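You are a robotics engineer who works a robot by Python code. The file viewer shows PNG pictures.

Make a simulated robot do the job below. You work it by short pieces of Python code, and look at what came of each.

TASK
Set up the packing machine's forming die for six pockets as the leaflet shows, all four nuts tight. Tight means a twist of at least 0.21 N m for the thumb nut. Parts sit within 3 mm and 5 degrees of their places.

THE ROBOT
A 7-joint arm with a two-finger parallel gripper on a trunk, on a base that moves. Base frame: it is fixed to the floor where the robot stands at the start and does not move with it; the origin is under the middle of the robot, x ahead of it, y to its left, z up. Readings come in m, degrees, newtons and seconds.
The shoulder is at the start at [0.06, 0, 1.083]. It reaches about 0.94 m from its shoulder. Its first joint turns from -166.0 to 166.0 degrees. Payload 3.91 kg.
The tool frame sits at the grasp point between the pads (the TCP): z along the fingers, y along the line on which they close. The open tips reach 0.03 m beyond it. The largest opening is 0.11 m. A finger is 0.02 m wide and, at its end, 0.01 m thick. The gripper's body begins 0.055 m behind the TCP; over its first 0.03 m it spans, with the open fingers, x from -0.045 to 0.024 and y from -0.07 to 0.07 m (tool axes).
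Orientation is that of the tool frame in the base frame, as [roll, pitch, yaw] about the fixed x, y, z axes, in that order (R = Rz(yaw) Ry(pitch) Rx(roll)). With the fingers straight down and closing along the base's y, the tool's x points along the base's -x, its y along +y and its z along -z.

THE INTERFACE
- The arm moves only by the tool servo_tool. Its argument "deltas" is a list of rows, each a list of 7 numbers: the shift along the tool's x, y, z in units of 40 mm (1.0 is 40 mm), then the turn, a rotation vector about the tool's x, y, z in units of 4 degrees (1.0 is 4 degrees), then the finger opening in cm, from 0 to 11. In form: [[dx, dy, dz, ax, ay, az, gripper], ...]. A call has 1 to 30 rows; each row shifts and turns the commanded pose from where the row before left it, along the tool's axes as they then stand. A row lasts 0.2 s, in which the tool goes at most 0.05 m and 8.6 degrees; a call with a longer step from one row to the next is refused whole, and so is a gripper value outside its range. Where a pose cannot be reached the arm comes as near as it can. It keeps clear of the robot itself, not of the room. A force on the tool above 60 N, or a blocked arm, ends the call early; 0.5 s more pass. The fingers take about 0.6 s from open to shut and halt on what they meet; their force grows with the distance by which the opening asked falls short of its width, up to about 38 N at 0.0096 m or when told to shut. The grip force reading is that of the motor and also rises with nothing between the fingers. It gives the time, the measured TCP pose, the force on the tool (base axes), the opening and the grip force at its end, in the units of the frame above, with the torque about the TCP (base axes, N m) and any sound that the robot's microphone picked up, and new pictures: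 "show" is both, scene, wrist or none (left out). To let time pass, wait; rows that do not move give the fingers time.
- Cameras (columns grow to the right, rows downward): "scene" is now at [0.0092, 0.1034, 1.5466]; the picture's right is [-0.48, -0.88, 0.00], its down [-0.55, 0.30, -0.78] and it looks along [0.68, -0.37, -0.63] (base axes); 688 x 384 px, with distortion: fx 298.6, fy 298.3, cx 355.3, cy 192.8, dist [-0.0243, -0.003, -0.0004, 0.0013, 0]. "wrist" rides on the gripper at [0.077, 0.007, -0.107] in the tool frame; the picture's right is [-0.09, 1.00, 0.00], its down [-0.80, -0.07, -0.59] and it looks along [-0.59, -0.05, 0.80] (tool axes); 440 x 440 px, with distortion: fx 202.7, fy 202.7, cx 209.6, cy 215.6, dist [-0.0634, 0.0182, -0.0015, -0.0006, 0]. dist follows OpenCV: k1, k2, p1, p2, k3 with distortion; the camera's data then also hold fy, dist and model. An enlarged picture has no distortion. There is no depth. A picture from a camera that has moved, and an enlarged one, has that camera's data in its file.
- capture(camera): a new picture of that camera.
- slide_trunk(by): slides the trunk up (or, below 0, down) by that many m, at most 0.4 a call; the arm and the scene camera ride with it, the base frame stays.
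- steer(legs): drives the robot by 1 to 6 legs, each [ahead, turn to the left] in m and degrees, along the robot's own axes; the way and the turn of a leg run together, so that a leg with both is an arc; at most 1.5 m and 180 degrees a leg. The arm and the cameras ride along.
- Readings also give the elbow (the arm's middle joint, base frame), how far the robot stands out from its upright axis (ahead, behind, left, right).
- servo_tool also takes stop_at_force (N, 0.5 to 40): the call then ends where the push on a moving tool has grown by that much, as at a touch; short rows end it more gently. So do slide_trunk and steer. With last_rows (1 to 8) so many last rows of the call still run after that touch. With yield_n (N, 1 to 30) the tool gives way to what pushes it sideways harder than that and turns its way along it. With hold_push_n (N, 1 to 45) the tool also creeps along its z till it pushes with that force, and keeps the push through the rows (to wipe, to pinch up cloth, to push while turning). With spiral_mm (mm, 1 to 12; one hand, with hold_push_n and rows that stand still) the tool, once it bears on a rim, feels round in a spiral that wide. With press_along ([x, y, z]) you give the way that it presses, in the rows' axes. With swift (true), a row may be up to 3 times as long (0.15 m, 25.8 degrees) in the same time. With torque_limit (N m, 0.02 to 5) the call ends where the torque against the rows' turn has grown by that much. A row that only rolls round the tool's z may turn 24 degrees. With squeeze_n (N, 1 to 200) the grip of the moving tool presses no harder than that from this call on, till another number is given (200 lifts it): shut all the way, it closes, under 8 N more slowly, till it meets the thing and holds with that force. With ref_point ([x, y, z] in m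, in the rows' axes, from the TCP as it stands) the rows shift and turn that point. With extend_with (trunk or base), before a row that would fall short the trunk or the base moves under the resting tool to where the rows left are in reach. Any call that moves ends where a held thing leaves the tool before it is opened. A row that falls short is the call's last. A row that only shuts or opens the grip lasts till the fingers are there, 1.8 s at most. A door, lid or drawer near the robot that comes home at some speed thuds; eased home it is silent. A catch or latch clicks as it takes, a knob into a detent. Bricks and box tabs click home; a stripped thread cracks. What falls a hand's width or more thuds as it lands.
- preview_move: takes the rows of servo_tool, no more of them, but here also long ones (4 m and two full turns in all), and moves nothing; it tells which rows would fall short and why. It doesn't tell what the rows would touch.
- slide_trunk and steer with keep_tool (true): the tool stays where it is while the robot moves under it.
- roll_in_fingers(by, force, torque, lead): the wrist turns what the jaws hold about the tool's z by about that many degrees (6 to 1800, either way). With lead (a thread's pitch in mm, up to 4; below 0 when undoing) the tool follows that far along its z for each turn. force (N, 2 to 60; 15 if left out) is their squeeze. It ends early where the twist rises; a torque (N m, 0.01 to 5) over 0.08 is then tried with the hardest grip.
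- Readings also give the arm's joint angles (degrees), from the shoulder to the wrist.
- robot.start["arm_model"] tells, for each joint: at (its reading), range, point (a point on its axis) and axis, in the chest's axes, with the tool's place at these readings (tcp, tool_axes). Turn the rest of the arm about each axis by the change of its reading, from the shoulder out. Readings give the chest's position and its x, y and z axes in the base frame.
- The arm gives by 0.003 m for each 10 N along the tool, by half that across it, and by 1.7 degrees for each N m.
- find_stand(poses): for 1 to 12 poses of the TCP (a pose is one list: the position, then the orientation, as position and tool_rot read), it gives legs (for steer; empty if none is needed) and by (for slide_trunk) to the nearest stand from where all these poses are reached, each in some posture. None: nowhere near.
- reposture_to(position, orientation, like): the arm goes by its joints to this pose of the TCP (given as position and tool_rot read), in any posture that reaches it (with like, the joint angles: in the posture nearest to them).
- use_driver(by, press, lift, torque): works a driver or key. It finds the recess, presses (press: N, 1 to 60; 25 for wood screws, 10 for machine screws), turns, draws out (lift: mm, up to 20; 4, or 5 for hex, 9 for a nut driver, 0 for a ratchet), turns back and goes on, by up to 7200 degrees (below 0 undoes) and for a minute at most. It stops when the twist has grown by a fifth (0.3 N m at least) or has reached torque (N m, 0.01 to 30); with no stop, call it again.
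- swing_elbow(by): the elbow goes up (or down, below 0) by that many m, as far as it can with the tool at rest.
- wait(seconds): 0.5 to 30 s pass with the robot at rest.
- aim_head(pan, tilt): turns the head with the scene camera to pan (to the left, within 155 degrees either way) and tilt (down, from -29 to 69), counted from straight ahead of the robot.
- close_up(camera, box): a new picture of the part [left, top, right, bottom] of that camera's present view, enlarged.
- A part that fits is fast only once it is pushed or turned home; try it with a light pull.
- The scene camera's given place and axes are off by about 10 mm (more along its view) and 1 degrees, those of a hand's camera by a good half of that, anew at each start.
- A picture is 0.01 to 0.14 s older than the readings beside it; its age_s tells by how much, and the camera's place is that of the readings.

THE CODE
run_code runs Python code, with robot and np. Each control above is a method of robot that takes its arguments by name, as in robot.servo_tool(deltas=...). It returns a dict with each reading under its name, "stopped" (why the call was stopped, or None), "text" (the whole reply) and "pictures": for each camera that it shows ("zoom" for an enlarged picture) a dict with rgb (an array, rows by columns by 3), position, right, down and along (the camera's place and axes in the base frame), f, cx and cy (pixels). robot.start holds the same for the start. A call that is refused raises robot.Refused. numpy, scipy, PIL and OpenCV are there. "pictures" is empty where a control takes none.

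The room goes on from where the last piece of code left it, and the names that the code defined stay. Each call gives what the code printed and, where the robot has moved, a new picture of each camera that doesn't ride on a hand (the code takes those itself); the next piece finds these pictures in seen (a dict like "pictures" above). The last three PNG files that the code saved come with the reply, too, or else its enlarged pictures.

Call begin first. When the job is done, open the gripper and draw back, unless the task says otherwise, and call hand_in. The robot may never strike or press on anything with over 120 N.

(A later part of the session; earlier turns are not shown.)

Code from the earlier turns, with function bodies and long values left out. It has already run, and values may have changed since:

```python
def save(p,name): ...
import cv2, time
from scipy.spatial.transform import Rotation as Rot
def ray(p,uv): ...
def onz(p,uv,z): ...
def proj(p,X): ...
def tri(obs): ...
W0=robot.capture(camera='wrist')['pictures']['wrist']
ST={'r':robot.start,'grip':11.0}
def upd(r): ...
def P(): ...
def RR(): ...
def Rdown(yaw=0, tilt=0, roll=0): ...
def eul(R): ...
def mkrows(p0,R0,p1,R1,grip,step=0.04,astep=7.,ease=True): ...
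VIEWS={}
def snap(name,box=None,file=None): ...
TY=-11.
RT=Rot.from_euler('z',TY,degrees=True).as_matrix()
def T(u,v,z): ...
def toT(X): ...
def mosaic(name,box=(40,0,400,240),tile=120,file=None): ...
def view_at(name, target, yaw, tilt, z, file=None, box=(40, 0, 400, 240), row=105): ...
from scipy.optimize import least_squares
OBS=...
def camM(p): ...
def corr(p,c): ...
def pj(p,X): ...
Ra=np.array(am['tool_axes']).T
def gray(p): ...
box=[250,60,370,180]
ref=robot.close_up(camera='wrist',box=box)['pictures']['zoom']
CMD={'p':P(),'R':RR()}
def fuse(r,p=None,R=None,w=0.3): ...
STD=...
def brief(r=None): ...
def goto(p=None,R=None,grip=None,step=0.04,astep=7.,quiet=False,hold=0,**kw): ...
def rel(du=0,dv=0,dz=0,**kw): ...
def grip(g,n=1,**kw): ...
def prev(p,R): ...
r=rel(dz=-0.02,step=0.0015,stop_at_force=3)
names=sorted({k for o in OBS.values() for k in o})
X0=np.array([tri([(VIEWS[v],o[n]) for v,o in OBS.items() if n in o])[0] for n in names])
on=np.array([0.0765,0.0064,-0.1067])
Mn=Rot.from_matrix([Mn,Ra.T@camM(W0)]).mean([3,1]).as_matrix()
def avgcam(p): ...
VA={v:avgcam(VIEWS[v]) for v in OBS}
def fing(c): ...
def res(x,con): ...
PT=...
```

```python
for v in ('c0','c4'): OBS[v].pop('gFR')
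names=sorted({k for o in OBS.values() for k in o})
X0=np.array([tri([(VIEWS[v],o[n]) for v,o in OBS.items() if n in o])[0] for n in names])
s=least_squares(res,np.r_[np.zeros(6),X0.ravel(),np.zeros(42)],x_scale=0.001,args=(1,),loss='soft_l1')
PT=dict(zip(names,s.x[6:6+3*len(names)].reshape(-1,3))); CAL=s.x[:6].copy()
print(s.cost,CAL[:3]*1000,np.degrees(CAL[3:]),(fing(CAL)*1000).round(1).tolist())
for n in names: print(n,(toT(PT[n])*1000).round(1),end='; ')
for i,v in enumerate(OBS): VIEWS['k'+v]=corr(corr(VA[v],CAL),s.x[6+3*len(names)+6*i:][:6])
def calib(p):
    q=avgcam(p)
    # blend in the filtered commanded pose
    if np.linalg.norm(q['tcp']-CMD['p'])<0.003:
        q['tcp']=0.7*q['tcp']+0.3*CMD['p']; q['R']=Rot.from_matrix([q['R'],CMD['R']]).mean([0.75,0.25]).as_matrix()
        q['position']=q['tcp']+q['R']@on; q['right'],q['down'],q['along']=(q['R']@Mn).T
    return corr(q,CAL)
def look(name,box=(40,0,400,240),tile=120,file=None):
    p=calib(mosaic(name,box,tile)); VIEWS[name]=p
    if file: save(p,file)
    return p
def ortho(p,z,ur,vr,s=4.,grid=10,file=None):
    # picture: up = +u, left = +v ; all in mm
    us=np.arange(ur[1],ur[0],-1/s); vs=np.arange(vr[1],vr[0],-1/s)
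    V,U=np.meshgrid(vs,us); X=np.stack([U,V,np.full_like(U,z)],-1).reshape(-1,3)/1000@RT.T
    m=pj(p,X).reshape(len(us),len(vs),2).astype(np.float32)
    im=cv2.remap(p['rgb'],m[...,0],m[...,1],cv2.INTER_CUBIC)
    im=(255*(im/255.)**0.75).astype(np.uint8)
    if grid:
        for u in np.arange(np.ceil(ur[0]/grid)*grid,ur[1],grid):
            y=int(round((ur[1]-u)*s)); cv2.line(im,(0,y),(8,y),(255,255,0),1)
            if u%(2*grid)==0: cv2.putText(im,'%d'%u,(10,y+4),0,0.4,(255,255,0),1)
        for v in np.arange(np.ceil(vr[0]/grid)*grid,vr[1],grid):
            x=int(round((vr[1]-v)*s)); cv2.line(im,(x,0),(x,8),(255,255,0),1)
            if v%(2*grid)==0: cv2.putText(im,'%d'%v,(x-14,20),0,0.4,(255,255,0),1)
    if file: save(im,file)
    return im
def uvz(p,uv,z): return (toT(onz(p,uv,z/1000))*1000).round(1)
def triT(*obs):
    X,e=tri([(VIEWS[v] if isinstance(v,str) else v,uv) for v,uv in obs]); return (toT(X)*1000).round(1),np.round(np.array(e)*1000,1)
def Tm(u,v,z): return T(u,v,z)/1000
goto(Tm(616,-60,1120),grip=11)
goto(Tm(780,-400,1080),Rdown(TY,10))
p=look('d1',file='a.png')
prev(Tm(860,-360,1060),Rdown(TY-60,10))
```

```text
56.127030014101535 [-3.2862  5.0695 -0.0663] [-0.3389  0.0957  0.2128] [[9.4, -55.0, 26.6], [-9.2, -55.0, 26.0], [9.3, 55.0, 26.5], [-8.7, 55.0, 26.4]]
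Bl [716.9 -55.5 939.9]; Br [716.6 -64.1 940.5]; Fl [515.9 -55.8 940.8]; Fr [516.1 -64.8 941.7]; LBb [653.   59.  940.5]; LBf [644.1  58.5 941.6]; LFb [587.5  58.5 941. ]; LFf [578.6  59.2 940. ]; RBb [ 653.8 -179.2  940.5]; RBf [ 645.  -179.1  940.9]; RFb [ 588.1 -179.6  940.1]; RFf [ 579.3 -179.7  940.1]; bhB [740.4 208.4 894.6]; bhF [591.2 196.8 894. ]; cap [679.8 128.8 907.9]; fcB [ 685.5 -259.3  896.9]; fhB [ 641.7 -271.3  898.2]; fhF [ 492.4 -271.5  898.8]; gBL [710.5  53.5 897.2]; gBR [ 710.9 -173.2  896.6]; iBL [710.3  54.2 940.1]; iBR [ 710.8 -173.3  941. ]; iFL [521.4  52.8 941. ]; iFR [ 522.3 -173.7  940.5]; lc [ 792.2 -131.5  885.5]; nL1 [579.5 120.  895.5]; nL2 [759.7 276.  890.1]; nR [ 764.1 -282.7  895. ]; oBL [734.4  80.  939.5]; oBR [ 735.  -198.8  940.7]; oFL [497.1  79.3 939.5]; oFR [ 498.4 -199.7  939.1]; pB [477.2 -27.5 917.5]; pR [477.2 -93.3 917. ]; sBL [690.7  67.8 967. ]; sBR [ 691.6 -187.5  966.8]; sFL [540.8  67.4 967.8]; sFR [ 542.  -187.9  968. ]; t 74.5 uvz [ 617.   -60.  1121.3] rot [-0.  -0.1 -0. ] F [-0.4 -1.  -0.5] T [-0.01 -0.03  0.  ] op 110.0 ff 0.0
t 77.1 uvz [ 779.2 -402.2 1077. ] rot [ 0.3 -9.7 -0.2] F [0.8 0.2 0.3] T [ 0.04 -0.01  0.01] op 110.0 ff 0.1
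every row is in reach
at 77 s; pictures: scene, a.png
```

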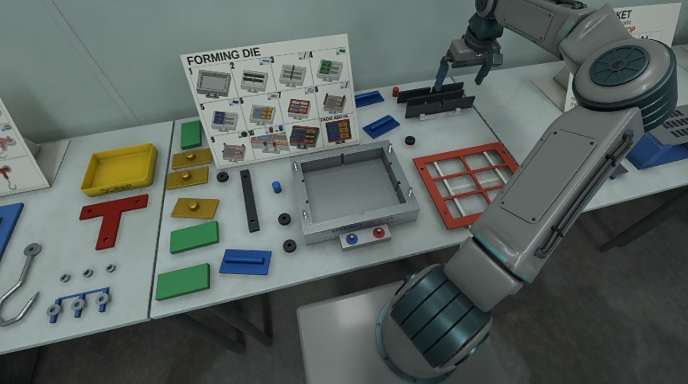

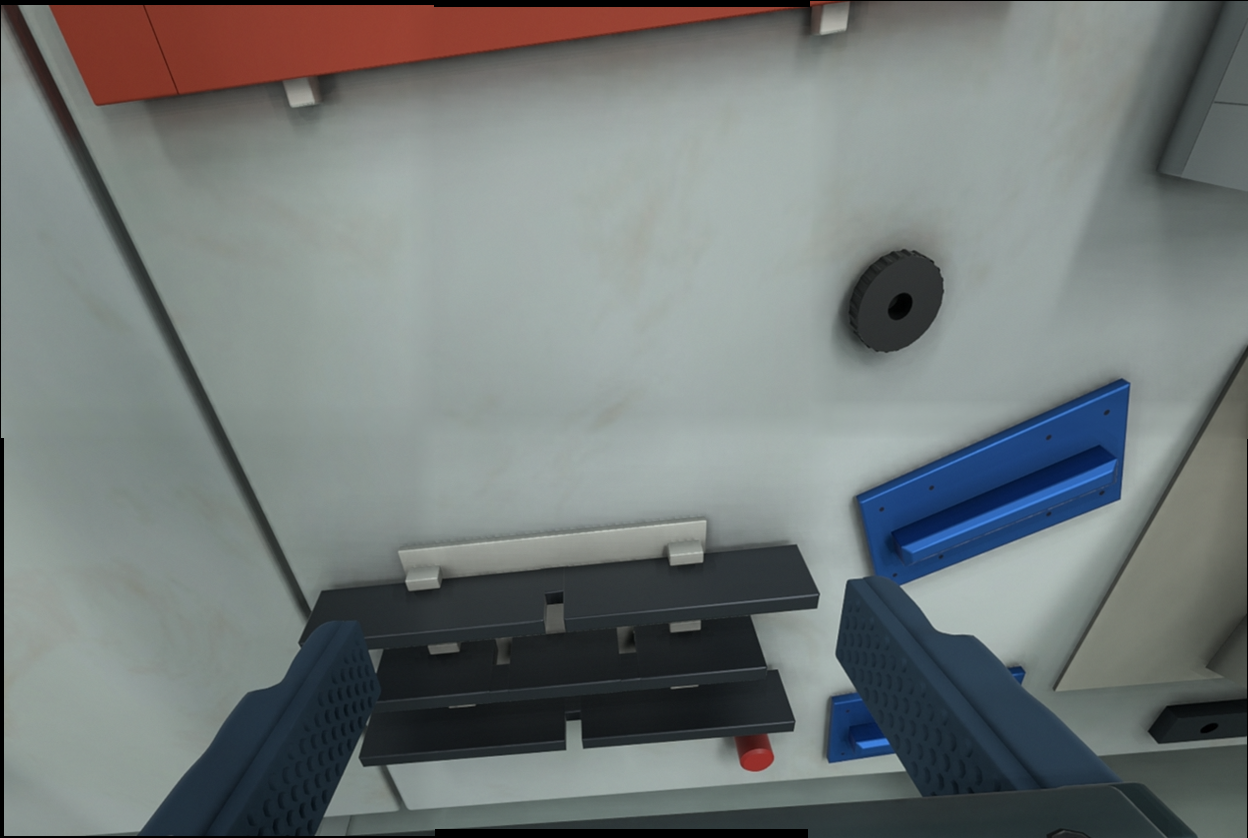

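```python
goto(Tm(860,-360,1070),Rdown(TY-70,8))
p=look('d2',file='a.png')
```

```text
t 79.7 uvz [ 859.2 -358.5 1068.6] rot [ -0.2  -8.  -70. ] F [-0.4 -0.4  0. ] T [ 0.   -0.01 -0.02] op 110.0 ff 0.0
at 80 s; pictures: scene, a.png
```

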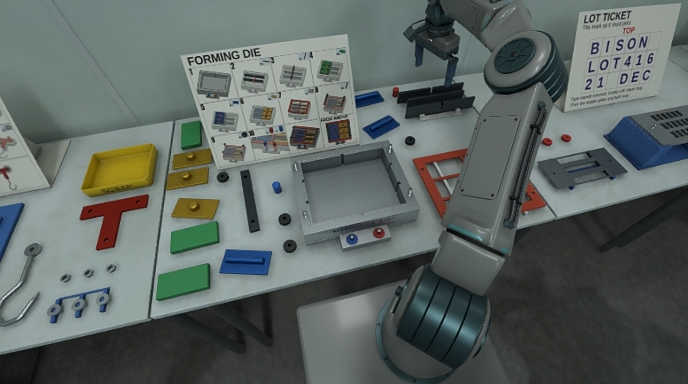

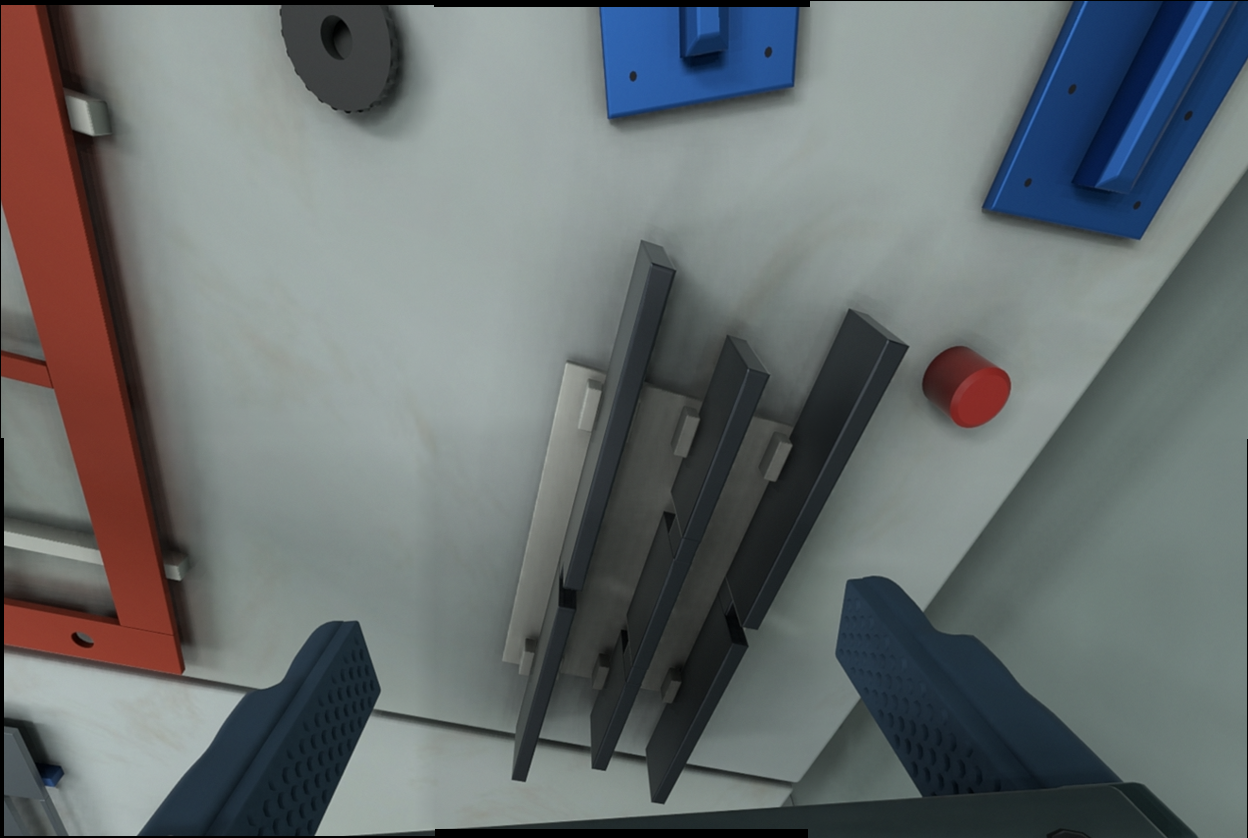

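```python
print('D1 L front',triT(('d1',(819,594)),('d2',(653,263))),'L back',triT(('d1',(818,608)),('d2',(676,270))),'Lbot',triT(('d1',(798,545)),('d2',(642,240))))
print('D2 L front',triT(('d1',(767,668)),('d2',(749,369))),'back',triT(('d1',(766,678)),('d2',(769,375))))
print('D3 L front',triT(('d1',(795,722)),('d2',(888,340))),'back',triT(('d1',(794,731)),('d2',(909,346))),'bot',triT(('d1',(778,671)),('d2',(850,309))))
print('D3 R back',triT(('d1',(363,766)),('d2',(664,803))),'front',triT(('d1',(359,755)),('d2',(651,801))))
print('cap',triT(('d1',(757,758)),('d2',(980,396))),'nut',triT(('d1',(900,306)),('d2',(337,37))))
print('frame BR',triT(('d1',(94,103)),('d2',(182,674))))
print(uvz(VIEWS['d2'],[(653,263),(676,270),(512,779),(525,781),(749,369),(769,375),(592,768),(605,770),(888,340),(909,346),(651,801),(664,803)],931))
print(uvz(VIEWS['d1'],[(1148,731),(1158,743),(1208,727),(1167,706),(1055,690),(1208,670)],894))
print(uvz(VIEWS['d1'],[(1055,690),(1208,670),(410,809),(800,777),(1200,745)],885))
ortho(VIEWS['d2'],931,(850,1010),(-600,-300),file='a.png');
```

```text
D1 L front (array([ 864.4, -305.6,  929. ]), array([0., 0.])) L back (array([ 871.4, -305.2,  929.9]), array([0.2, 0.2])) Lbot (array([ 863.9, -305.3,  888.5]), array([0.3, 0.3]))
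D2 L front (array([ 903.9, -324.4,  930.6]), array([0.1, 0.1])) back (array([ 911. , -324.3,  930.3]), array([0.2, 0.2]))
D3 L front (array([ 943.4, -305.5,  930.7]), array([0.1, 0.1])) back (array([ 950.9, -305.1,  930.5]), array([0.2, 0.2])) bot (array([ 943.6, -305.3,  889.4]), array([0., 0.]))
D3 R back (array([ 951.8, -542. ,  929.8]), array([0.5, 0.5])) front (array([ 943.9, -541.9,  929.4]), array([0.1, 0.1]))
cap (array([ 997.8, -315.7,  907.2]), array([0.3, 0.3])) nut (array([ 764.9, -282.9,  893.1]), array([0., 0.]))
frame BR (array([ 686.8, -540.6,  896. ]), array([0.6, 0.6]))
[[ 864.2 -305.4  931. ]
 [ 871.4 -305.3  931. ]
 [ 864.3 -540.7  931. ]
 [ 871.4 -540.6  931. ]
 [ 903.8 -324.3  931. ]
 [ 910.9 -324.3  931. ]
 [ 903.9 -521.9  931. ]
 [ 911.1 -521.7  931. ]
 [ 943.3 -305.4  931. ]
 [ 950.8 -305.2  931. ]
 [ 943.2 -540.2  931. ]
 [ 950.9 -540.1  931. ]]
[[1015.5  -66.9  894. ]
 [1028.   -54.3  894. ]
 [1016.   -30.4  894. ]
 [ 993.6  -67.   894. ]
 [ 972.2 -141.7  894. ]
 [ 965.8  -59.1  894. ]]
[[ 981.3 -133.4  885. ]
 [ 974.7  -48.2  885. ]
 [1049.9 -551.5  885. ]
 [1046.6 -276.9  885. ]
 [1044.3  -13.5  885. ]]
at 80 s; pictures: a.png
```

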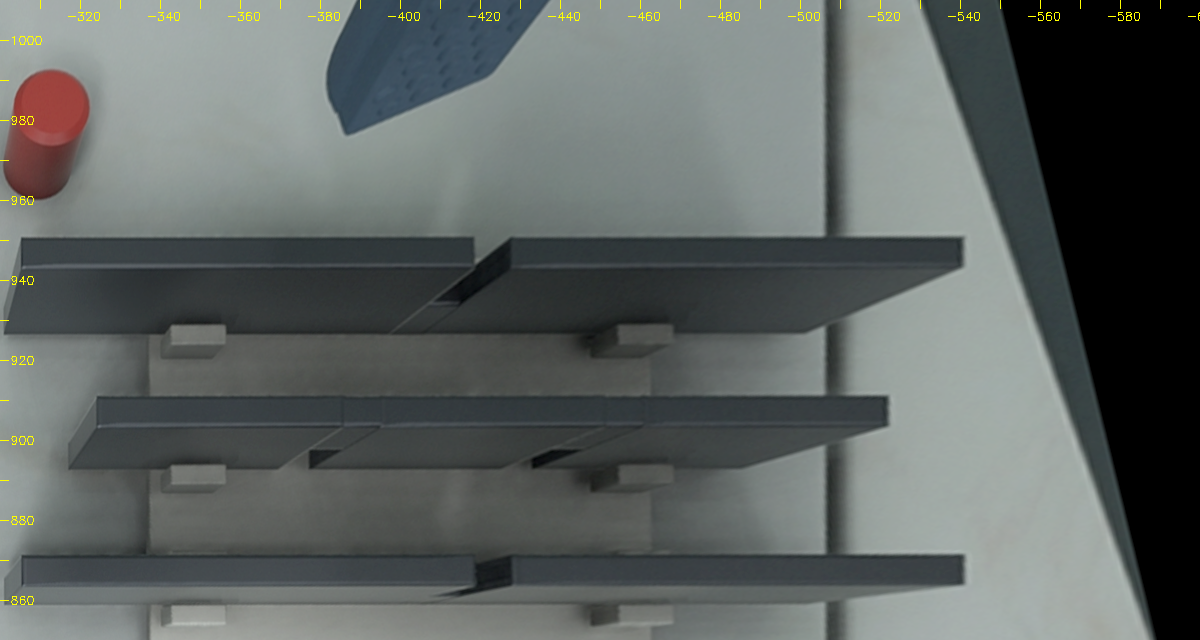

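```python
print('edge',uvz(VIEWS['kc2'],[(1064,5),(996,640)],884),uvz(VIEWS['kc3'],[(82,5),(257,685)],884))
# chest front plate: two long edges seen from c2 and c3 (lines along v) -> solve u,z
def line_v(obs):
    A=[];b=[]
    for v,uv in obs:
        p=VIEWS[v]; o=toT(p['position']); d=toT(ray(p,uv)[0]); A.append([d[2],-d[0]]); b.append(d[2]*o[0]-d[0]*o[2])
    return np.linalg.lstsq(np.array(A),np.array(b),rcond=None)[0]*1000
print('lamp',triT(('kc2',(1136,440)),('kc6',(655,797))))
print('lamp ends',triT(('kc2',(1145,388)),('kc6',(683,783))),triT(('kc2',(1128,487)),('kc6',(626,811))))
print('screws R',triT(('kc3',(130,533)),('kc6',(958,620))))
print(toT(ST['r']['chest position']))
for z in (780,800,820,850): print(z,uvz(VIEWS['kc2'],[(1133,240),(1078,545)],z),uvz(VIEWS['kc3'],[(30,160),(148,540)],z))
r=upd(robot.aim_head(pan=0,tilt=69))
z=robot.close_up(camera='scene',box=[290,130,530,270])['pictures']['zoom']; save(z,'a.png')
```

```text
edge [[ 420.  -154.   884. ]
 [ 418.1  142.7  884. ]] [[ 420.4   21.6  884. ]
 [ 420.8 -298.   884. ]]
lamp (array([362.4,  27.4, 892.9]), array([0.7, 0.7]))
lamp ends (array([365.3,   1.5, 896.2]), array([0.5, 0.5])) (array([351.6,  59.4, 878.9]), array([1.1, 1.1]))
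screws R (array([ 357.5, -202.9,  867.2]), array([0., 0.]))
[ 0.1815 -0.1006  1.0844]
780 [[309.3 -47.1 780. ]
 [309.1 145.7 780. ]] [[ 313.4  -25.2  780. ]
 [ 310.9 -242.6  780. ]]
800 [[322.2 -50.5 800. ]
 [322.1 134.5 800. ]] [[ 326.2  -25.8  800. ]
 [ 323.8 -234.4  800. ]]
820 [[335.2 -53.8 820. ]
 [335.1 123.3 820. ]] [[ 339.   -26.4  820. ]
 [ 336.7 -226.1  820. ]]
850 [[354.7 -58.8 850. ]
 [354.5 106.4 850. ]] [[ 358.3  -27.4  850. ]
 [ 356.1 -213.7  850. ]]
at 81 s; pictures: scene, a.png
```

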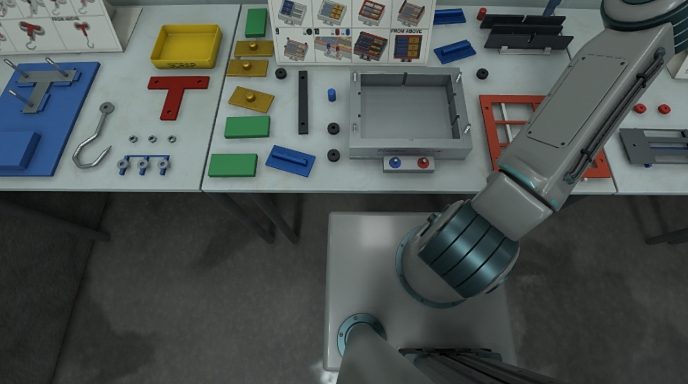

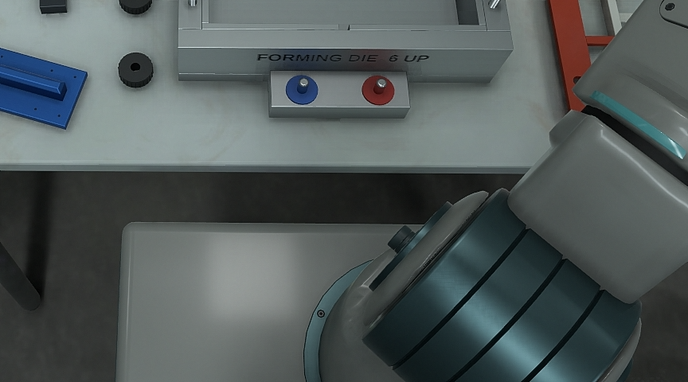

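```python
def drive(legs,**kw):
    r=robot.steer(legs=legs,**kw); fuse(r); brief(r)
    c=toT(r['chest position'])*1000; a=np.array(r['chest axes'])
    print('chest uvz',c.round(1),'heading',r['robot x, y, heading'][2]-TY); return r
goto(Tm(800,-380,1080),Rdown(TY-90))
drive([[0.042,0]])
upd(robot.aim_head(pan=-15,tilt=58))
prev(Tm(947,-401,938),Rdown(TY-90))
goto(Tm(868,-401,1000),Rdown(TY-90),grip=2.4)
goto(Tm(868,-401,975))
p=look('d3',box=(90,0,330,240))
def toolpts(p,pts): return toT(p['tcp']+np.array(pts,float)/1000@p['R'].T)*1000
def draw(im,pts,ur,vr,s,col=(0,255,0),closed=True):
    q=np.array([[(vr[1]-b[1])*s,(ur[1]-b[0])*s] for b in pts])
    cv2.polylines(im,[np.round(q*16).astype(np.int32)],closed,col,1,cv2.LINE_AA,4)
def along(p,pts,z):
    # tool-frame points slid along the tool's z onto the plane z
    X=toolpts(p,pts); d=toT(p['R'][:,2]); return X+d*((z-X[:,2:3])/d[2])
def rect(x0,x1,y0,y1,z=0): return [(x0,y0,z),(x1,y0,z),(x1,y1,z),(x0,y1,z)]
ur,vr=(835,925),(-470,-280)
im=ortho(p,930,ur,vr,s=6); draw(im,along(p,rect(-140,96,-3.6,3.6),930),ur,vr,6); draw(im,along(p,rect(-10,10,-12,12),930),ur,vr,6,(255,0,0)); save(im,'a.png')
```

```text
t 82.2 uvz [ 798.3 -379.7 1079.7] rot [  0.3   0.1 -90.4] F [ 0.3 -0.5 -0.3] T [ 0.01  0.02 -0.04] op 110.0 ff 0.1
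t 83.5 uvz [ 841.4 -380.  1080.4] rot [  0.3   0.1 -90.4] F [-0.4  0.3 -0.1] T [ 0.03 -0.01  0.01] op 110.0 ff 0.0
chest uvz [ 223.   -99.6 1085.6] heading 0.09999999999999964
every row is in reach
t 85.9 uvz [ 865.3 -400.8 1000.2] rot [  0.    0.2 -89.8] F [ 0.1 -0.8 -0.3] T [0.01 0.   0.01] op 24.2 ff 0.0
t 86.5 uvz [ 867.3 -399.9  974.9] rot [  0.    0.2 -89.8] F [ 0.6  0.2 -0.8] T [-0.01 -0.02  0.02] op 24.2 ff 0.0
at 86 s; pictures: scene, a.png
```

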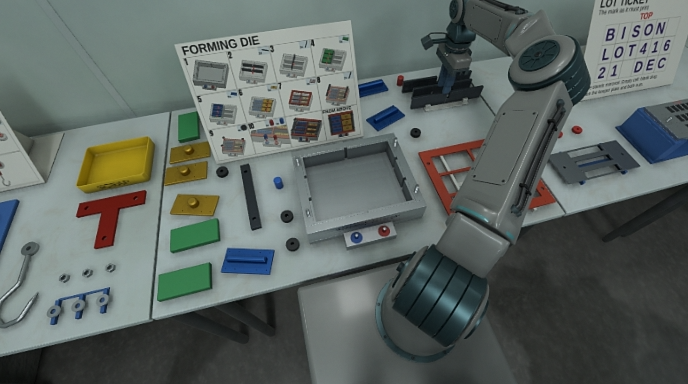

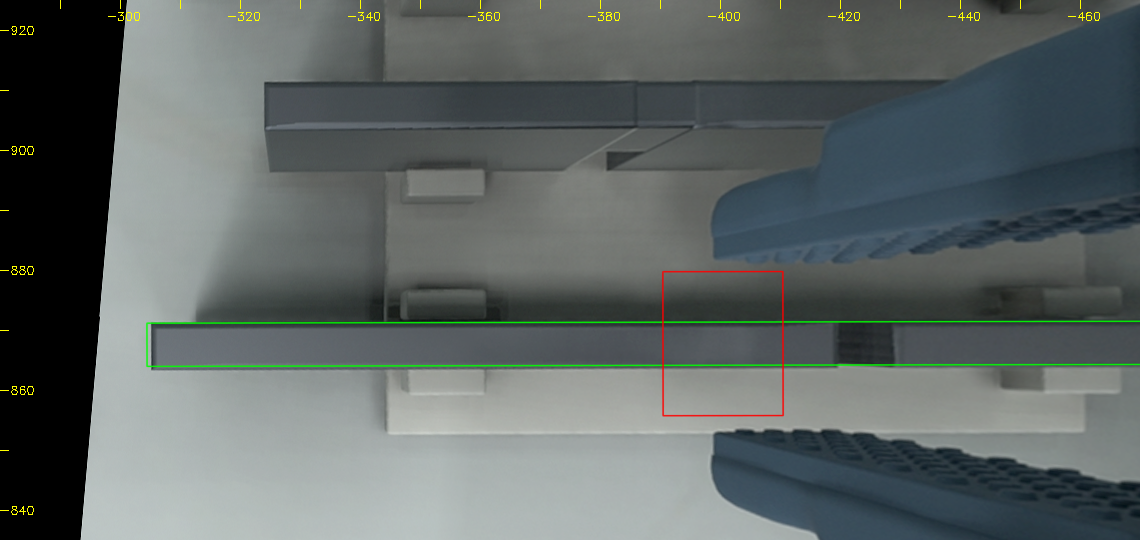

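```python
goto(Tm(867.7,-401.5,939),step=0.012,stop_at_force=6)
grip(0,2)
r=rel(dz=0.02,step=0.005,stop_at_force=10)
r=rel(dz=0.07,step=0.02,hold=3)
p=look('d4',box=(90,0,330,240),file='a.png')
```

```text
t 88.3 uvz [ 868.1 -402.9  936.8] rot [ -0.    0.2 -89.9] F [0.1 0.3 0.1] T [ 0.01  0.01 -0.01] op 24.2 ff 0.0
t 89.2 uvz [ 868.7 -402.4  937.2] rot [ -0.    0.2 -89.9] F [-0.1 -0.7 -0.4] T [ 0.05 -0.   -0.03] op 7.2 ff 37.8 mean force: [-0.28, -0.02, 0.05]
t 90.8 uvz [ 867.7 -402.6  959.8] rot [ -0.1  -0.1 -89.8] F [-0.7 -0.2 -1.9] T [ 0.08 -0.05  0.01] op 7.2 ff 37.8
t 92.5 uvz [ 868.2 -401.1 1029.1] rot [ -0.1  -0.1 -89.9] F [ 0.6  0.3 -2.5] T [0.05 0.03 0.  ] op 7.2 ff 38.1 mean force: [-0.03, 0.11, -1.77]
at 93 s; pictures: scene, a.png
```

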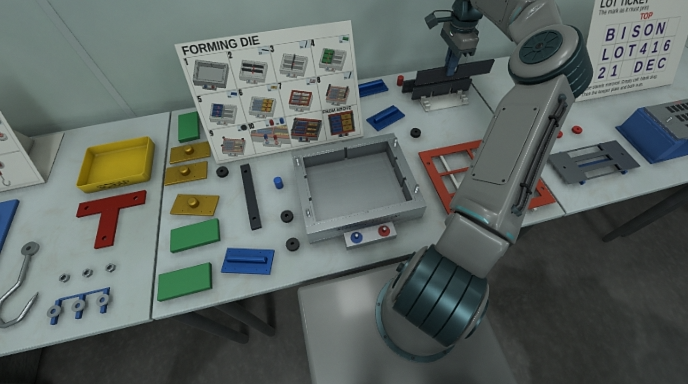

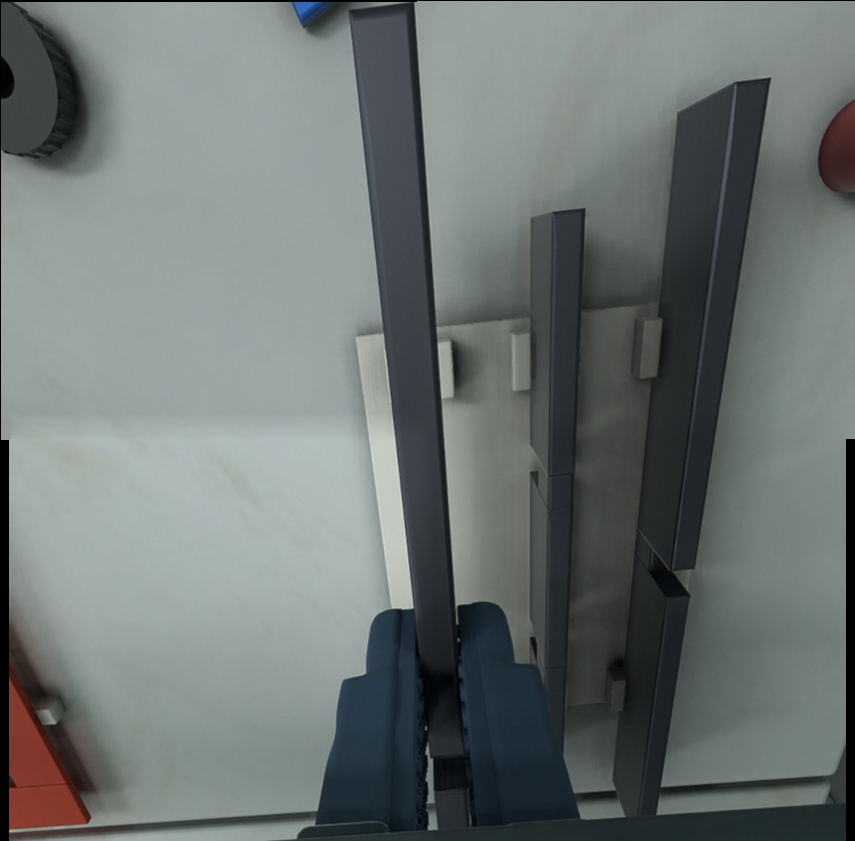

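```python
def intool(p,uv,z):
    o=(p['position']-p['tcp'])@p['R']; d=ray(p,uv)@p['R']; return ((o+d*((z/1000-o[2])/d[:,2:3]))*1000).round(2)
print(intool(p,[(349,10),(414,3),(433,758),(466,756),(400,450),(443,450)],7.5))
def prof(p,z,a,b,w=3.,ds=0.05,n=30,ch=None):
    a=np.array(a,float);b=np.array(b,float);t=(b-a)/np.linalg.norm(b-a);nn=np.array([-t[1],t[0]])
    if nn[np.argmax(abs(nn))]<0: nn=-nn
    o=np.arange(-w,w+1e-6,ds); pts=(a+np.linspace(0,1,n)[:,None]*(b-a))[None]+o[:,None,None]*nn
    X=np.concatenate([pts,np.full(pts.shape[:2]+(1,),z)],-1).reshape(-1,3)/1000@RT.T
    m=pj(p,X).reshape(len(o),n,2).astype(np.float32)
    im=cv2.remap(p['rgb'].astype(np.float32),m[...,0],m[...,1],cv2.INTER_LINEAR)
    return o,im.mean(1)
from scipy.ndimage import gaussian_filter1d
def edge(p,z,a,b,w=3.,sign=0):
    o,pr=prof(p,z,a,b,w); g=gaussian_filter1d(pr,3,axis=0,order=1)
    g=np.linalg.norm(g,axis=1) if sign==0 else sign*g.mean(1)
    i=np.argmax(g); return round(o[i],2),round(float(g[i])*20,0)
DU,DV,DZ=616.3,-60.2,940.5
def diedraw(im,ur,vr,s,du=0,dv=0):
    def box(u0,u1,v0,v1): draw(im,[(DU+du+a,DV+dv+b) for a,b in [(u0,v0),(u1,v0),(u1,v1),(u0,v1)]],ur,vr,s,(255,0,255))
    box(-94.5,94.5,-113.5,113.5)
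    for a in (-33,33):
        box(a-4.4,a+4.4,113.5,119.5); box(a-4.4,a+4.4,-119.5,-113.5)
    box(94.5,100.5,-4.4,4.4); box(-100.5,-94.5,-4.4,4.4)
goto(Tm(649.3,-38,1040),Rdown(TY-90),step=0.03)
goto(Tm(649.3,-38,997),step=0.015)
p=look('d5',box=(40,0,400,240),file='b.png')
ur,vr=(505,730),(-120,85)
im=ortho(p,DZ,ur,vr,s=5); diedraw(im,ur,vr,5); draw(im,along(p,rect(-140,96.5,-3.6,3.6),DZ),ur,vr,5); save(im,'a.png')
```

```text
[[ 96.38  -3.88   7.5 ]
 [ 96.25   3.94   7.5 ]
 [-17.35  -3.26   7.5 ]
 [-17.47   4.05   7.5 ]
 [ 46.74  -3.35   7.5 ]
 [ 46.1    3.68   7.5 ]]
t 96.2 uvz [ 648.5  -37.  1039.4] rot [ -0.1  -0.2 -89.9] F [ 0.7 -0.3 -1.9] T [ 0.06 -0.01  0.01] op 7.2 ff 38.2
t 97.3 uvz [650.3 -38.4 996.2] rot [ -0.1  -0.2 -89.8] F [ 0.3 -0.  -1.5] T [0.08 0.02 0.  ] op 7.2 ff 38.0
at 97 s; pictures: scene, b.png, a.png
```

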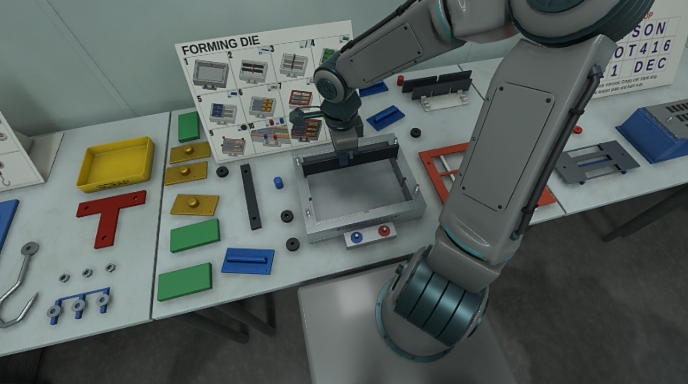

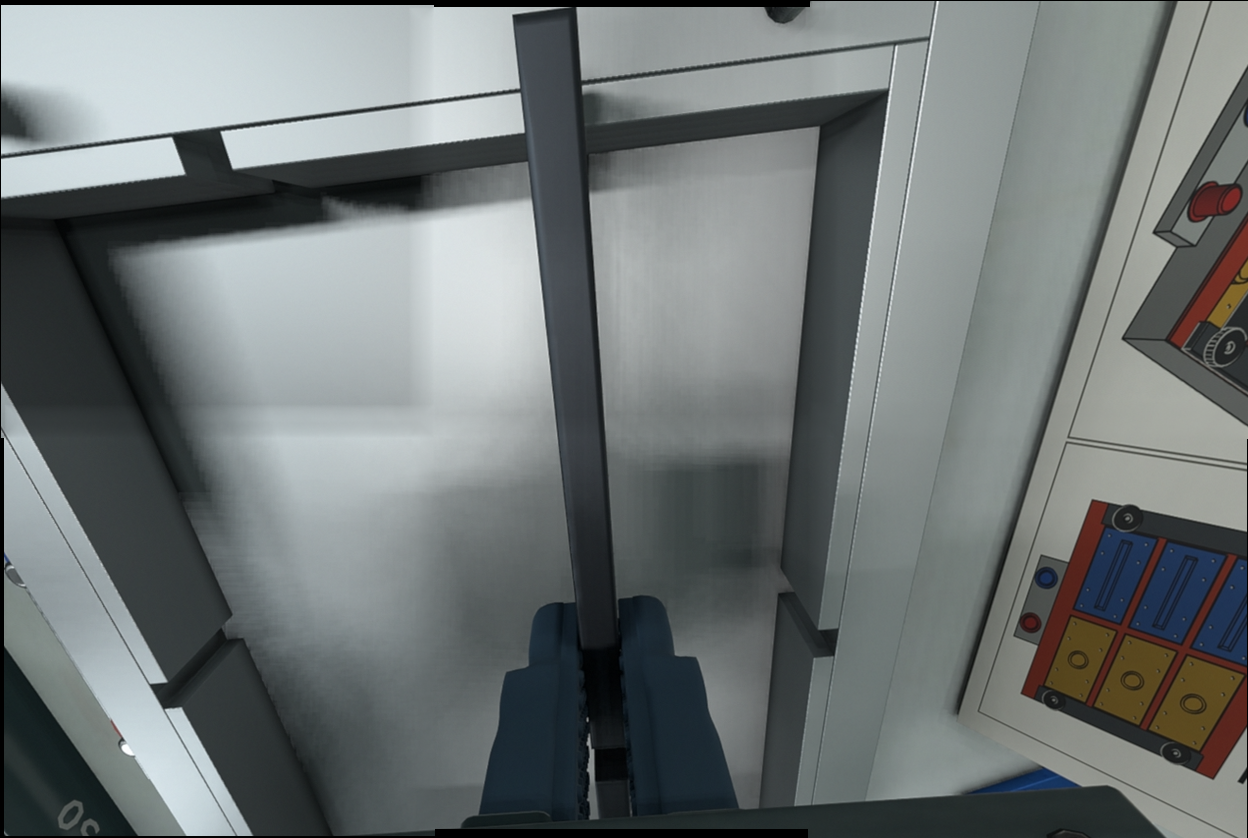

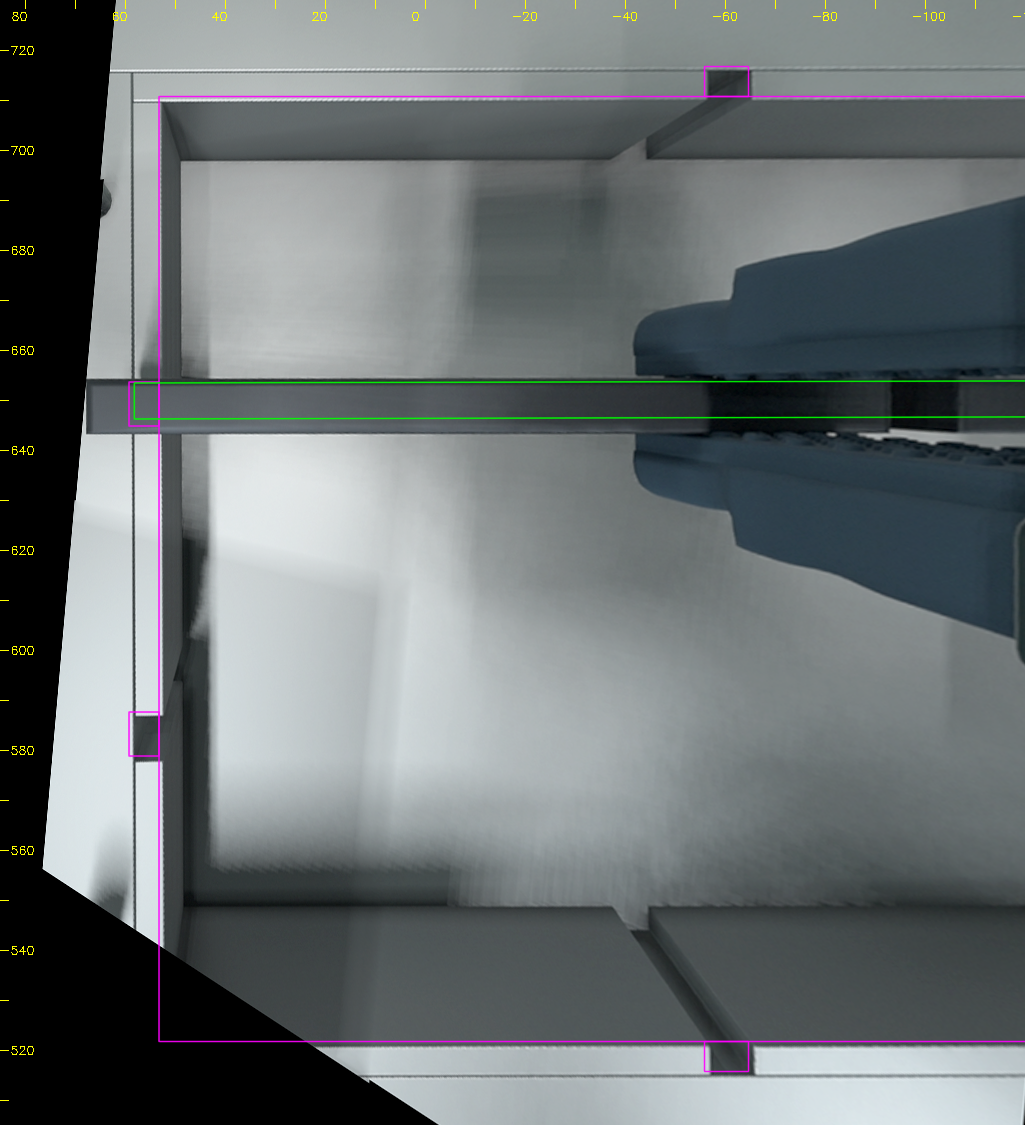

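```python
FW={'w':0.3}
_fuse=fuse
def fuse(r,p=None,R=None,w=None):
    return _fuse(r,p,R,FW['w'] if w is None else min(w,FW['w']))
def segs_line(a,b,L=10):
    a=np.array(a,float);b=np.array(b,float);n=max(1,int(round(np.linalg.norm(b-a)/L)))
    return [(a+(b-a)*i/n,a+(b-a)*(i+1)/n) for i in range(n)]
def die_segs():
    S=[]  # (a,b,sign,weight): sign of brightness gradient along +normal
    for s in (1,-1):
        for v0,v1 in ((-110,-8),(8,110)): S+=[(a,b,s,1) for a,b in segs_line((s*94.5,v0),(s*94.5,v1),12)]
        for u0,u1 in ((-91,-40),(-26,26),(40,91)): S+=[(a,b,s,1) for a,b in segs_line((u0,s*113.5),(u1,s*113.5),10)]
        for e in (1,-1):
            S.append((np.array([s*96,e*4.4]),np.array([s*99.5,e*4.4]),e,2))
            for c in (33,-33): S.append((np.array([c+e*4.4,s*115]),np.array([c+e*4.4,s*118.5]),e,2))
    return S
def fitmodel(p,S,c,z,w=2.5,thr=12,fz=True,verbose=True,mask=None):
    rows=[];cam=toT(p['position'])*1000; H,W=p['rgb'].shape[:2]
    for sg in S:
        a,b,sgn,wt=sg[:4]; zz=z+(sg[4] if len(sg)>4 else 0)
        A=a+c;B=b+c;m=(A+B)/2
        px=pj(p,[Tm(*A,zz),Tm(*B,zz)])
        if px.min()<18 or px[:,0].max()>W-18 or px[:,1].max()>H-25: continue
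        if mask is not None and mask(m): continue
        o,g=edge(p,zz,A,B,w,sgn)
        if g<thr or abs(o)>w-0.15: continue
        t=(b-a)/np.linalg.norm(b-a);n=np.array([-t[1],t[0]]); n=n if n[np.argmax(abs(n))]>0 else -n
        q=(a+b)/2
        rows.append(([n[0],n[1],n@np.array([-q[1],q[0]]),n@(m-cam[:2])/(cam[2]-zz)],o,wt,m))
    A=np.array([r[0] for r in rows]);o=np.array([r[1] for r in rows]);wt=np.array([r[2] for r in rows])
    f=lambda x: np.r_[(A@x-o)*wt/0.15,x[3]/(0.7 if fz else 0.001),x[2]/0.02]
    x=least_squares(f,np.zeros(4),loss='soft_l1').x; x=least_squares(f,x,loss='cauchy').x
    e=A@x-o; inl=abs(e)<0.4
    if verbose: print('fit du,dv %.2f %.2f yaw %.2f dz %.2f; inliers %d/%d (u %d, v %d) rms %.2f'%(x[0],x[1],np.degrees(x[2]),x[3],inl.sum(),len(e),(inl&(abs(A[:,0])>.7)).sum(),(inl&(abs(A[:,1])>.7)).sum(),np.sqrt(np.mean(e[inl]**2))))
    return x
def reframe(p,x,c):
    Rz=Rot.from_euler('z',-x[2]).as_matrix(); c0=Tm(c[0],c[1],0); d=Tm(x[0],x[1],x[3])
    q=dict(p)
    for k in ('position','tcp'): q[k]=c0+Rz@(p[k]-d-c0)
    for k in ('right','down','along','R'): q[k]=Rz@p[k]
    return q
def anchor(name,S=None,file=None,**kw):
    p=look(name); x=fitmodel(p,S or die_segs(),np.array([DU,DV]),DZ,**kw); q=reframe(p,x,(DU,DV)); VIEWS[name]=q
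    CMD['p'],CMD['R']=q['tcp'].copy(),q['R'].copy(); FW['w']=0.
    e=Rot.from_matrix(RT.T@q['R']@np.diag([-1.,1,-1])).as_euler('xyz',degrees=True)
    print('tool in die frame',(toT(q['tcp'])*1000).round(2),e.round(2))
    if file: save(q,file)
    return q
for v in ('kc0','kc1','kc2','kc3','kc6','d5'): fitmodel(VIEWS[v],die_segs(),np.array([DU,DV]),DZ)
q=anchor('d5')
goto(Tm(649.1,-60.2+22,993),Rdown(TY-90),step=0.004)
q=anchor('d6')
```

```text
fit du,dv -0.38 -0.08 yaw 0.21 dz 0.34; inliers 72/73 (u 39, v 33) rms 0.09
fit du,dv -0.15 -0.20 yaw 0.21 dz 0.45; inliers 55/55 (u 25, v 30) rms 0.10
fit du,dv 0.16 -0.13 yaw 0.23 dz 0.68; inliers 70/70 (u 39, v 31) rms 0.11
fit du,dv -0.26 0.47 yaw 0.16 dz 0.61; inliers 50/50 (u 31, v 19) rms 0.10
fit du,dv 0.09 0.13 yaw 0.17 dz 0.61; inliers 69/69 (u 37, v 32) rms 0.10
fit du,dv -0.74 -0.67 yaw 0.15 dz 0.29; inliers 38/41 (u 21, v 17) rms 0.07
fit du,dv -0.74 -0.67 yaw 0.15 dz 0.30; inliers 38/41 (u 21, v 17) rms 0.07
tool in die frame [651.04 -37.51 996.13] [ -0.12  -0.17 -90.02]
t 97.9 uvz [649.1 -38.3 993.8] rot [ -0.1  -0.1 -89.8] F [-1.  -0.3 -1.7] T [ 0.05 -0.    0.03] op 7.2 ff 37.4
fit du,dv -0.14 -0.13 yaw 0.18 dz 0.02; inliers 38/40 (u 22, v 16) rms 0.08
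tool in die frame [649.56 -38.32 993.48] [ -0.09  -0.07 -90.07]
at 98 s; pictures: scene, 197_zoom.png, 198_zoom.png, 199_zoom.png
```

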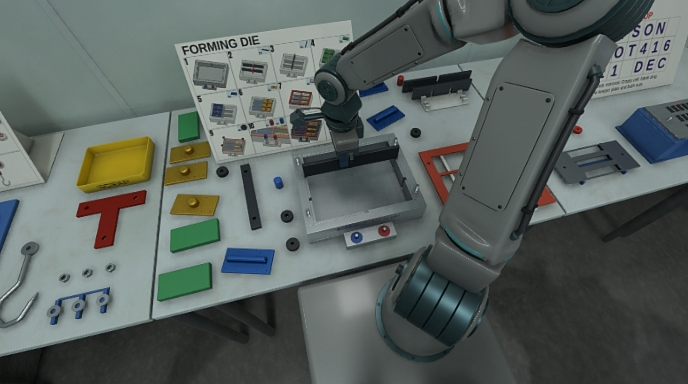

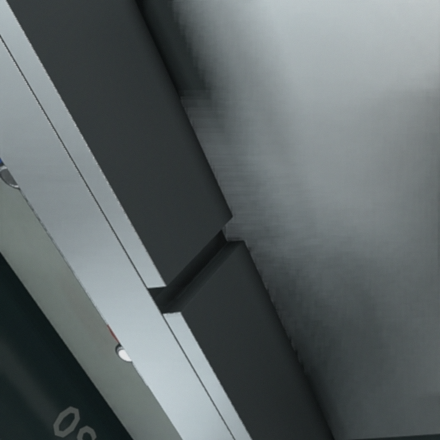

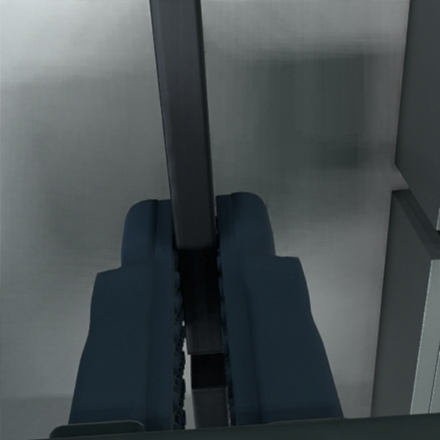

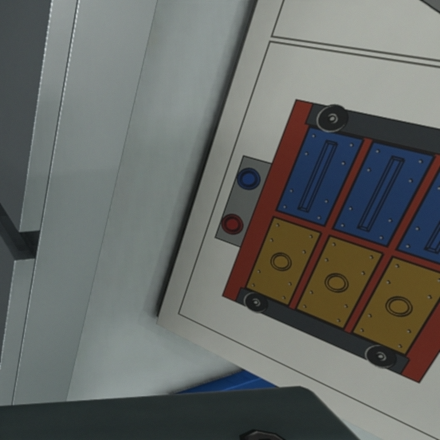

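```python
goto(Tm(649.1,-38.2,992),Rdown(TY-90),step=0.004)
r=goto(Tm(649.1,-38.2,980),step=0.002,stop_at_force=4)
if not r['stopped']:
    r=goto(Tm(649.1,-38.2,942),step=0.003,stop_at_force=6)
z=robot.close_up(camera='scene',box=[280,115,430,215])['pictures']['zoom']; save(z,'a.png')
```

```text
t 98.5 uvz [648.5 -38.  991.3] rot [ -0.    0.5 -89.8] F [-0.8 -0.6 -2.5] T [0.04 0.01 0.  ] op 7.2 ff 38.8
t 100.3 uvz [648.8 -37.9 979.9] rot [ -0.    0.4 -89.7] F [ 0.5  0.7 -1.8] T [0.04 0.01 0.09] op 7.2 ff 38.1
t 103.6 uvz [648.9 -36.6 947.3] rot [  0.    0.3 -89.7] F [ 0.3  0.3 -1.7] T [-0.06 -0.02  0.02] op 7.2 ff 38.2 stopped in row 14: the force on the tool changed by as much as was asked; the commanded pose now lies on the row's line, as far along as the tool got
at 104 s; pictures: scene, a.png
```

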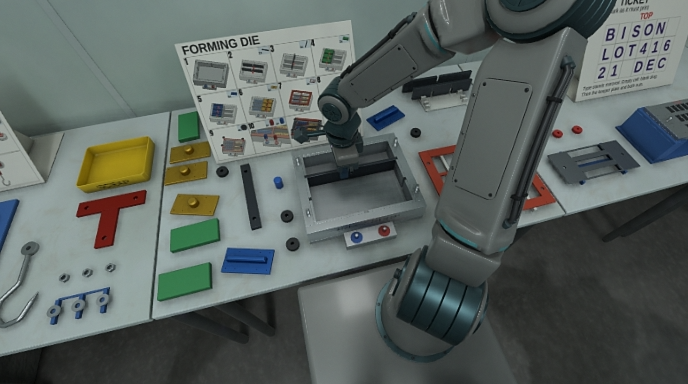

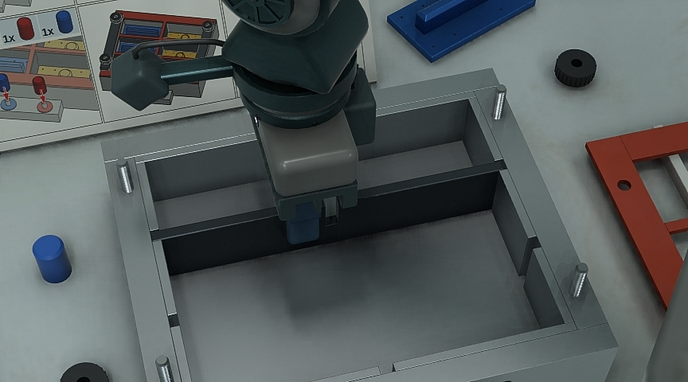

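```python
FW['w']=0.3
grip(2.4,2)
rel(dz=0.09,step=0.02)
goto(Tm(860,-380,1040),Rdown(TY-90))
prev(Tm(947.3,-401,938),Rdown(TY-90))
goto(Tm(947.3,-401,975),Rdown(TY-90),step=0.02)
p=look('d7',box=(90,0,330,240))
ur,vr=(885,1015),(-470,-280)
im=ortho(p,930,ur,vr,s=6); draw(im,along(p,rect(-140,96,-3.6,3.6),930),ur,vr,6); draw(im,along(p,rect(-10,10,-12,12),930),ur,vr,6,(255,0,0)); save(im,'a.png')
print(ST['r']['joint angles'])
```

```text
t 104.4 uvz [649.  -36.5 947.3] rot [  0.    0.3 -89.7] F [ 0.1 -0.1  0.4] T [ 0.04 -0.    0.  ] op 24.6 ff 0.1 mean force: [0.17, -0.14, -0.66]
t 106.1 uvz [ 648.1  -38.4 1038.3] rot [  0.    0.3 -89.7] F [ 0.5 -1.1  1.1] T [ 0.01  0.01 -0.03] op 24.6 ff 0.1
t 109.0 uvz [ 855.1 -382.3 1040. ] rot [  0.2  -0.  -90.3] F [0.4 0.3 0.5] T [-0.02  0.03  0.  ] op 24.6 ff 0.0
every row is in reach
t 110.9 uvz [ 945.3 -402.5  976.1] rot [  0.3   0.  -90.4] F [ 0.8 -0.8 -0.3] T [-0.01 -0.01 -0.02] op 24.6 ff 0.1
[-150.6, -78.3, -131.8, 13.0, -47.0, 92.7, 70.7]
at 111 s; pictures: scene, a.png
```

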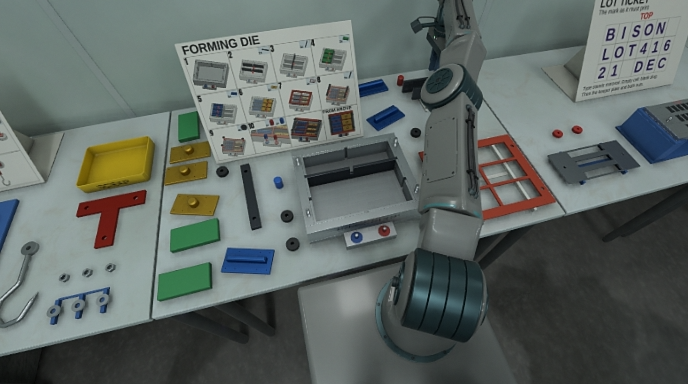

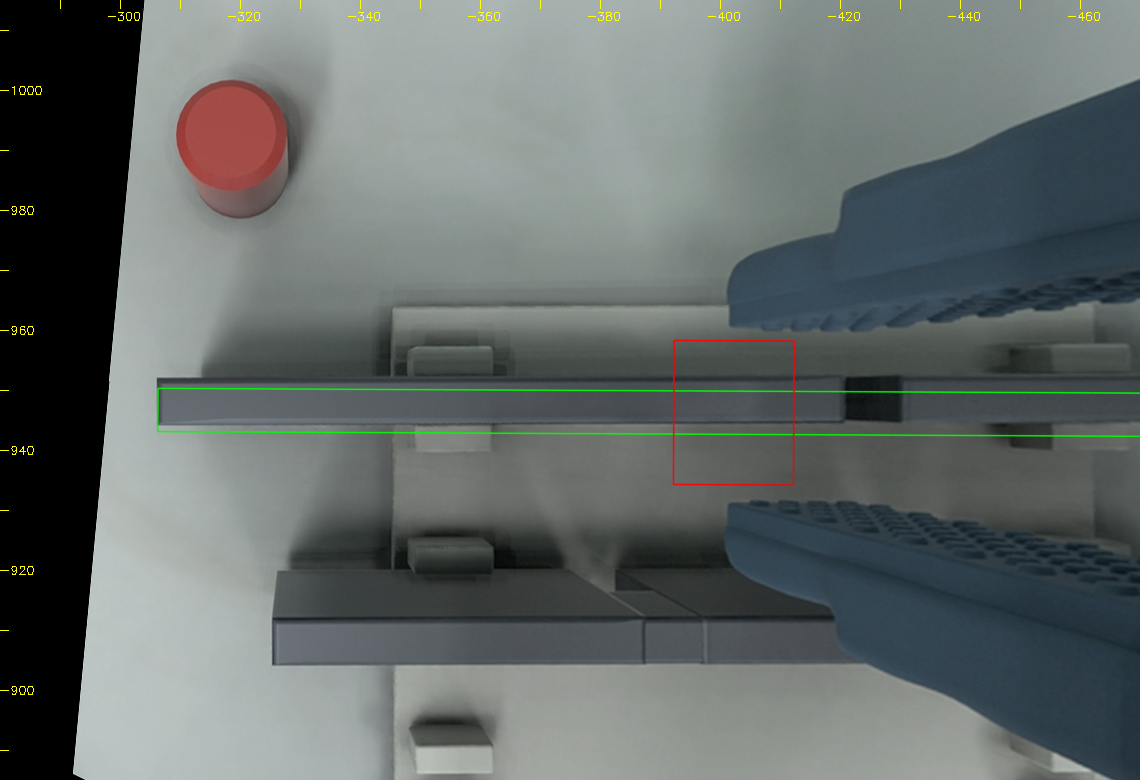

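```python
def adopt(p): CMD['p'],CMD['R']=p['tcp'].copy(),p['R'].copy(); FW['w']=0.
def free(): FW['w']=0.3
adopt(p)
goto(Tm(948.4,-402.3,965),Rdown(TY-89.8),step=0.012)
r=goto(Tm(948.4,-402.3,938),step=0.012,stop_at_force=6)
assert not r['stopped']
grip(0,2); free()
r=rel(dz=0.02,step=0.005,stop_at_force=10)
assert not r['stopped']
r=rel(du=-0.01,dz=0.04,step=0.02)
goto(Tm(860,-380,1040),step=0.03,hold=3)
p=look('d8',box=(90,0,330,240),file='a.png')
```

```text
t 111.6 uvz [ 944.  -402.7  973.8] rot [  0.3  -0.1 -90.4] F [ 0.6  0.4 -0.1] T [-0.02 -0.01  0.  ] op 24.6 ff 0.1 out of reach, approached as far as the arm can: row 1 (row 1: the arm is stretched; short by 0.009 m and 0.0 degrees)
t 113.5 uvz [ 949.7 -402.9  937.3] rot [  0.3  -0.1 -90.4] F [1.2 0.5 0.5] T [-0.01 -0.01 -0.02] op 24.6 ff 0.0
t 114.2 uvz [ 948.1 -402.5  936.2] rot [  0.   -0.3 -90.1] F [-3.2  0.3  0.2] T [-0.01  0.09  0.09] op 7.6 ff 38.4 mean force: [-1.82, 0.15, -0.11]
t 116.1 uvz [ 947.8 -400.5  956.2] rot [  0.1   0.1 -90.3] F [ 0.8  0.2 -3.1] T [0.05 0.03 0.02] op 7.5 ff 38.5
t 117.4 uvz [ 939.  -403.3  997.2] rot [  0.2   0.1 -90.3] F [-0.   0.2 -1. ] T [0.05 0.01 0.  ] op 7.5 ff 37.6
t 119.1 uvz [ 861.3 -379.3 1038.9] rot [  0.2   0.1 -90.3] F [-0.7 -0.8 -2.1] T [0.02 0.02 0.02] op 7.5 ff 37.7 mean force: [0.1, 0.05, -2.59]
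at 119 s; pictures: scene, a.png
```

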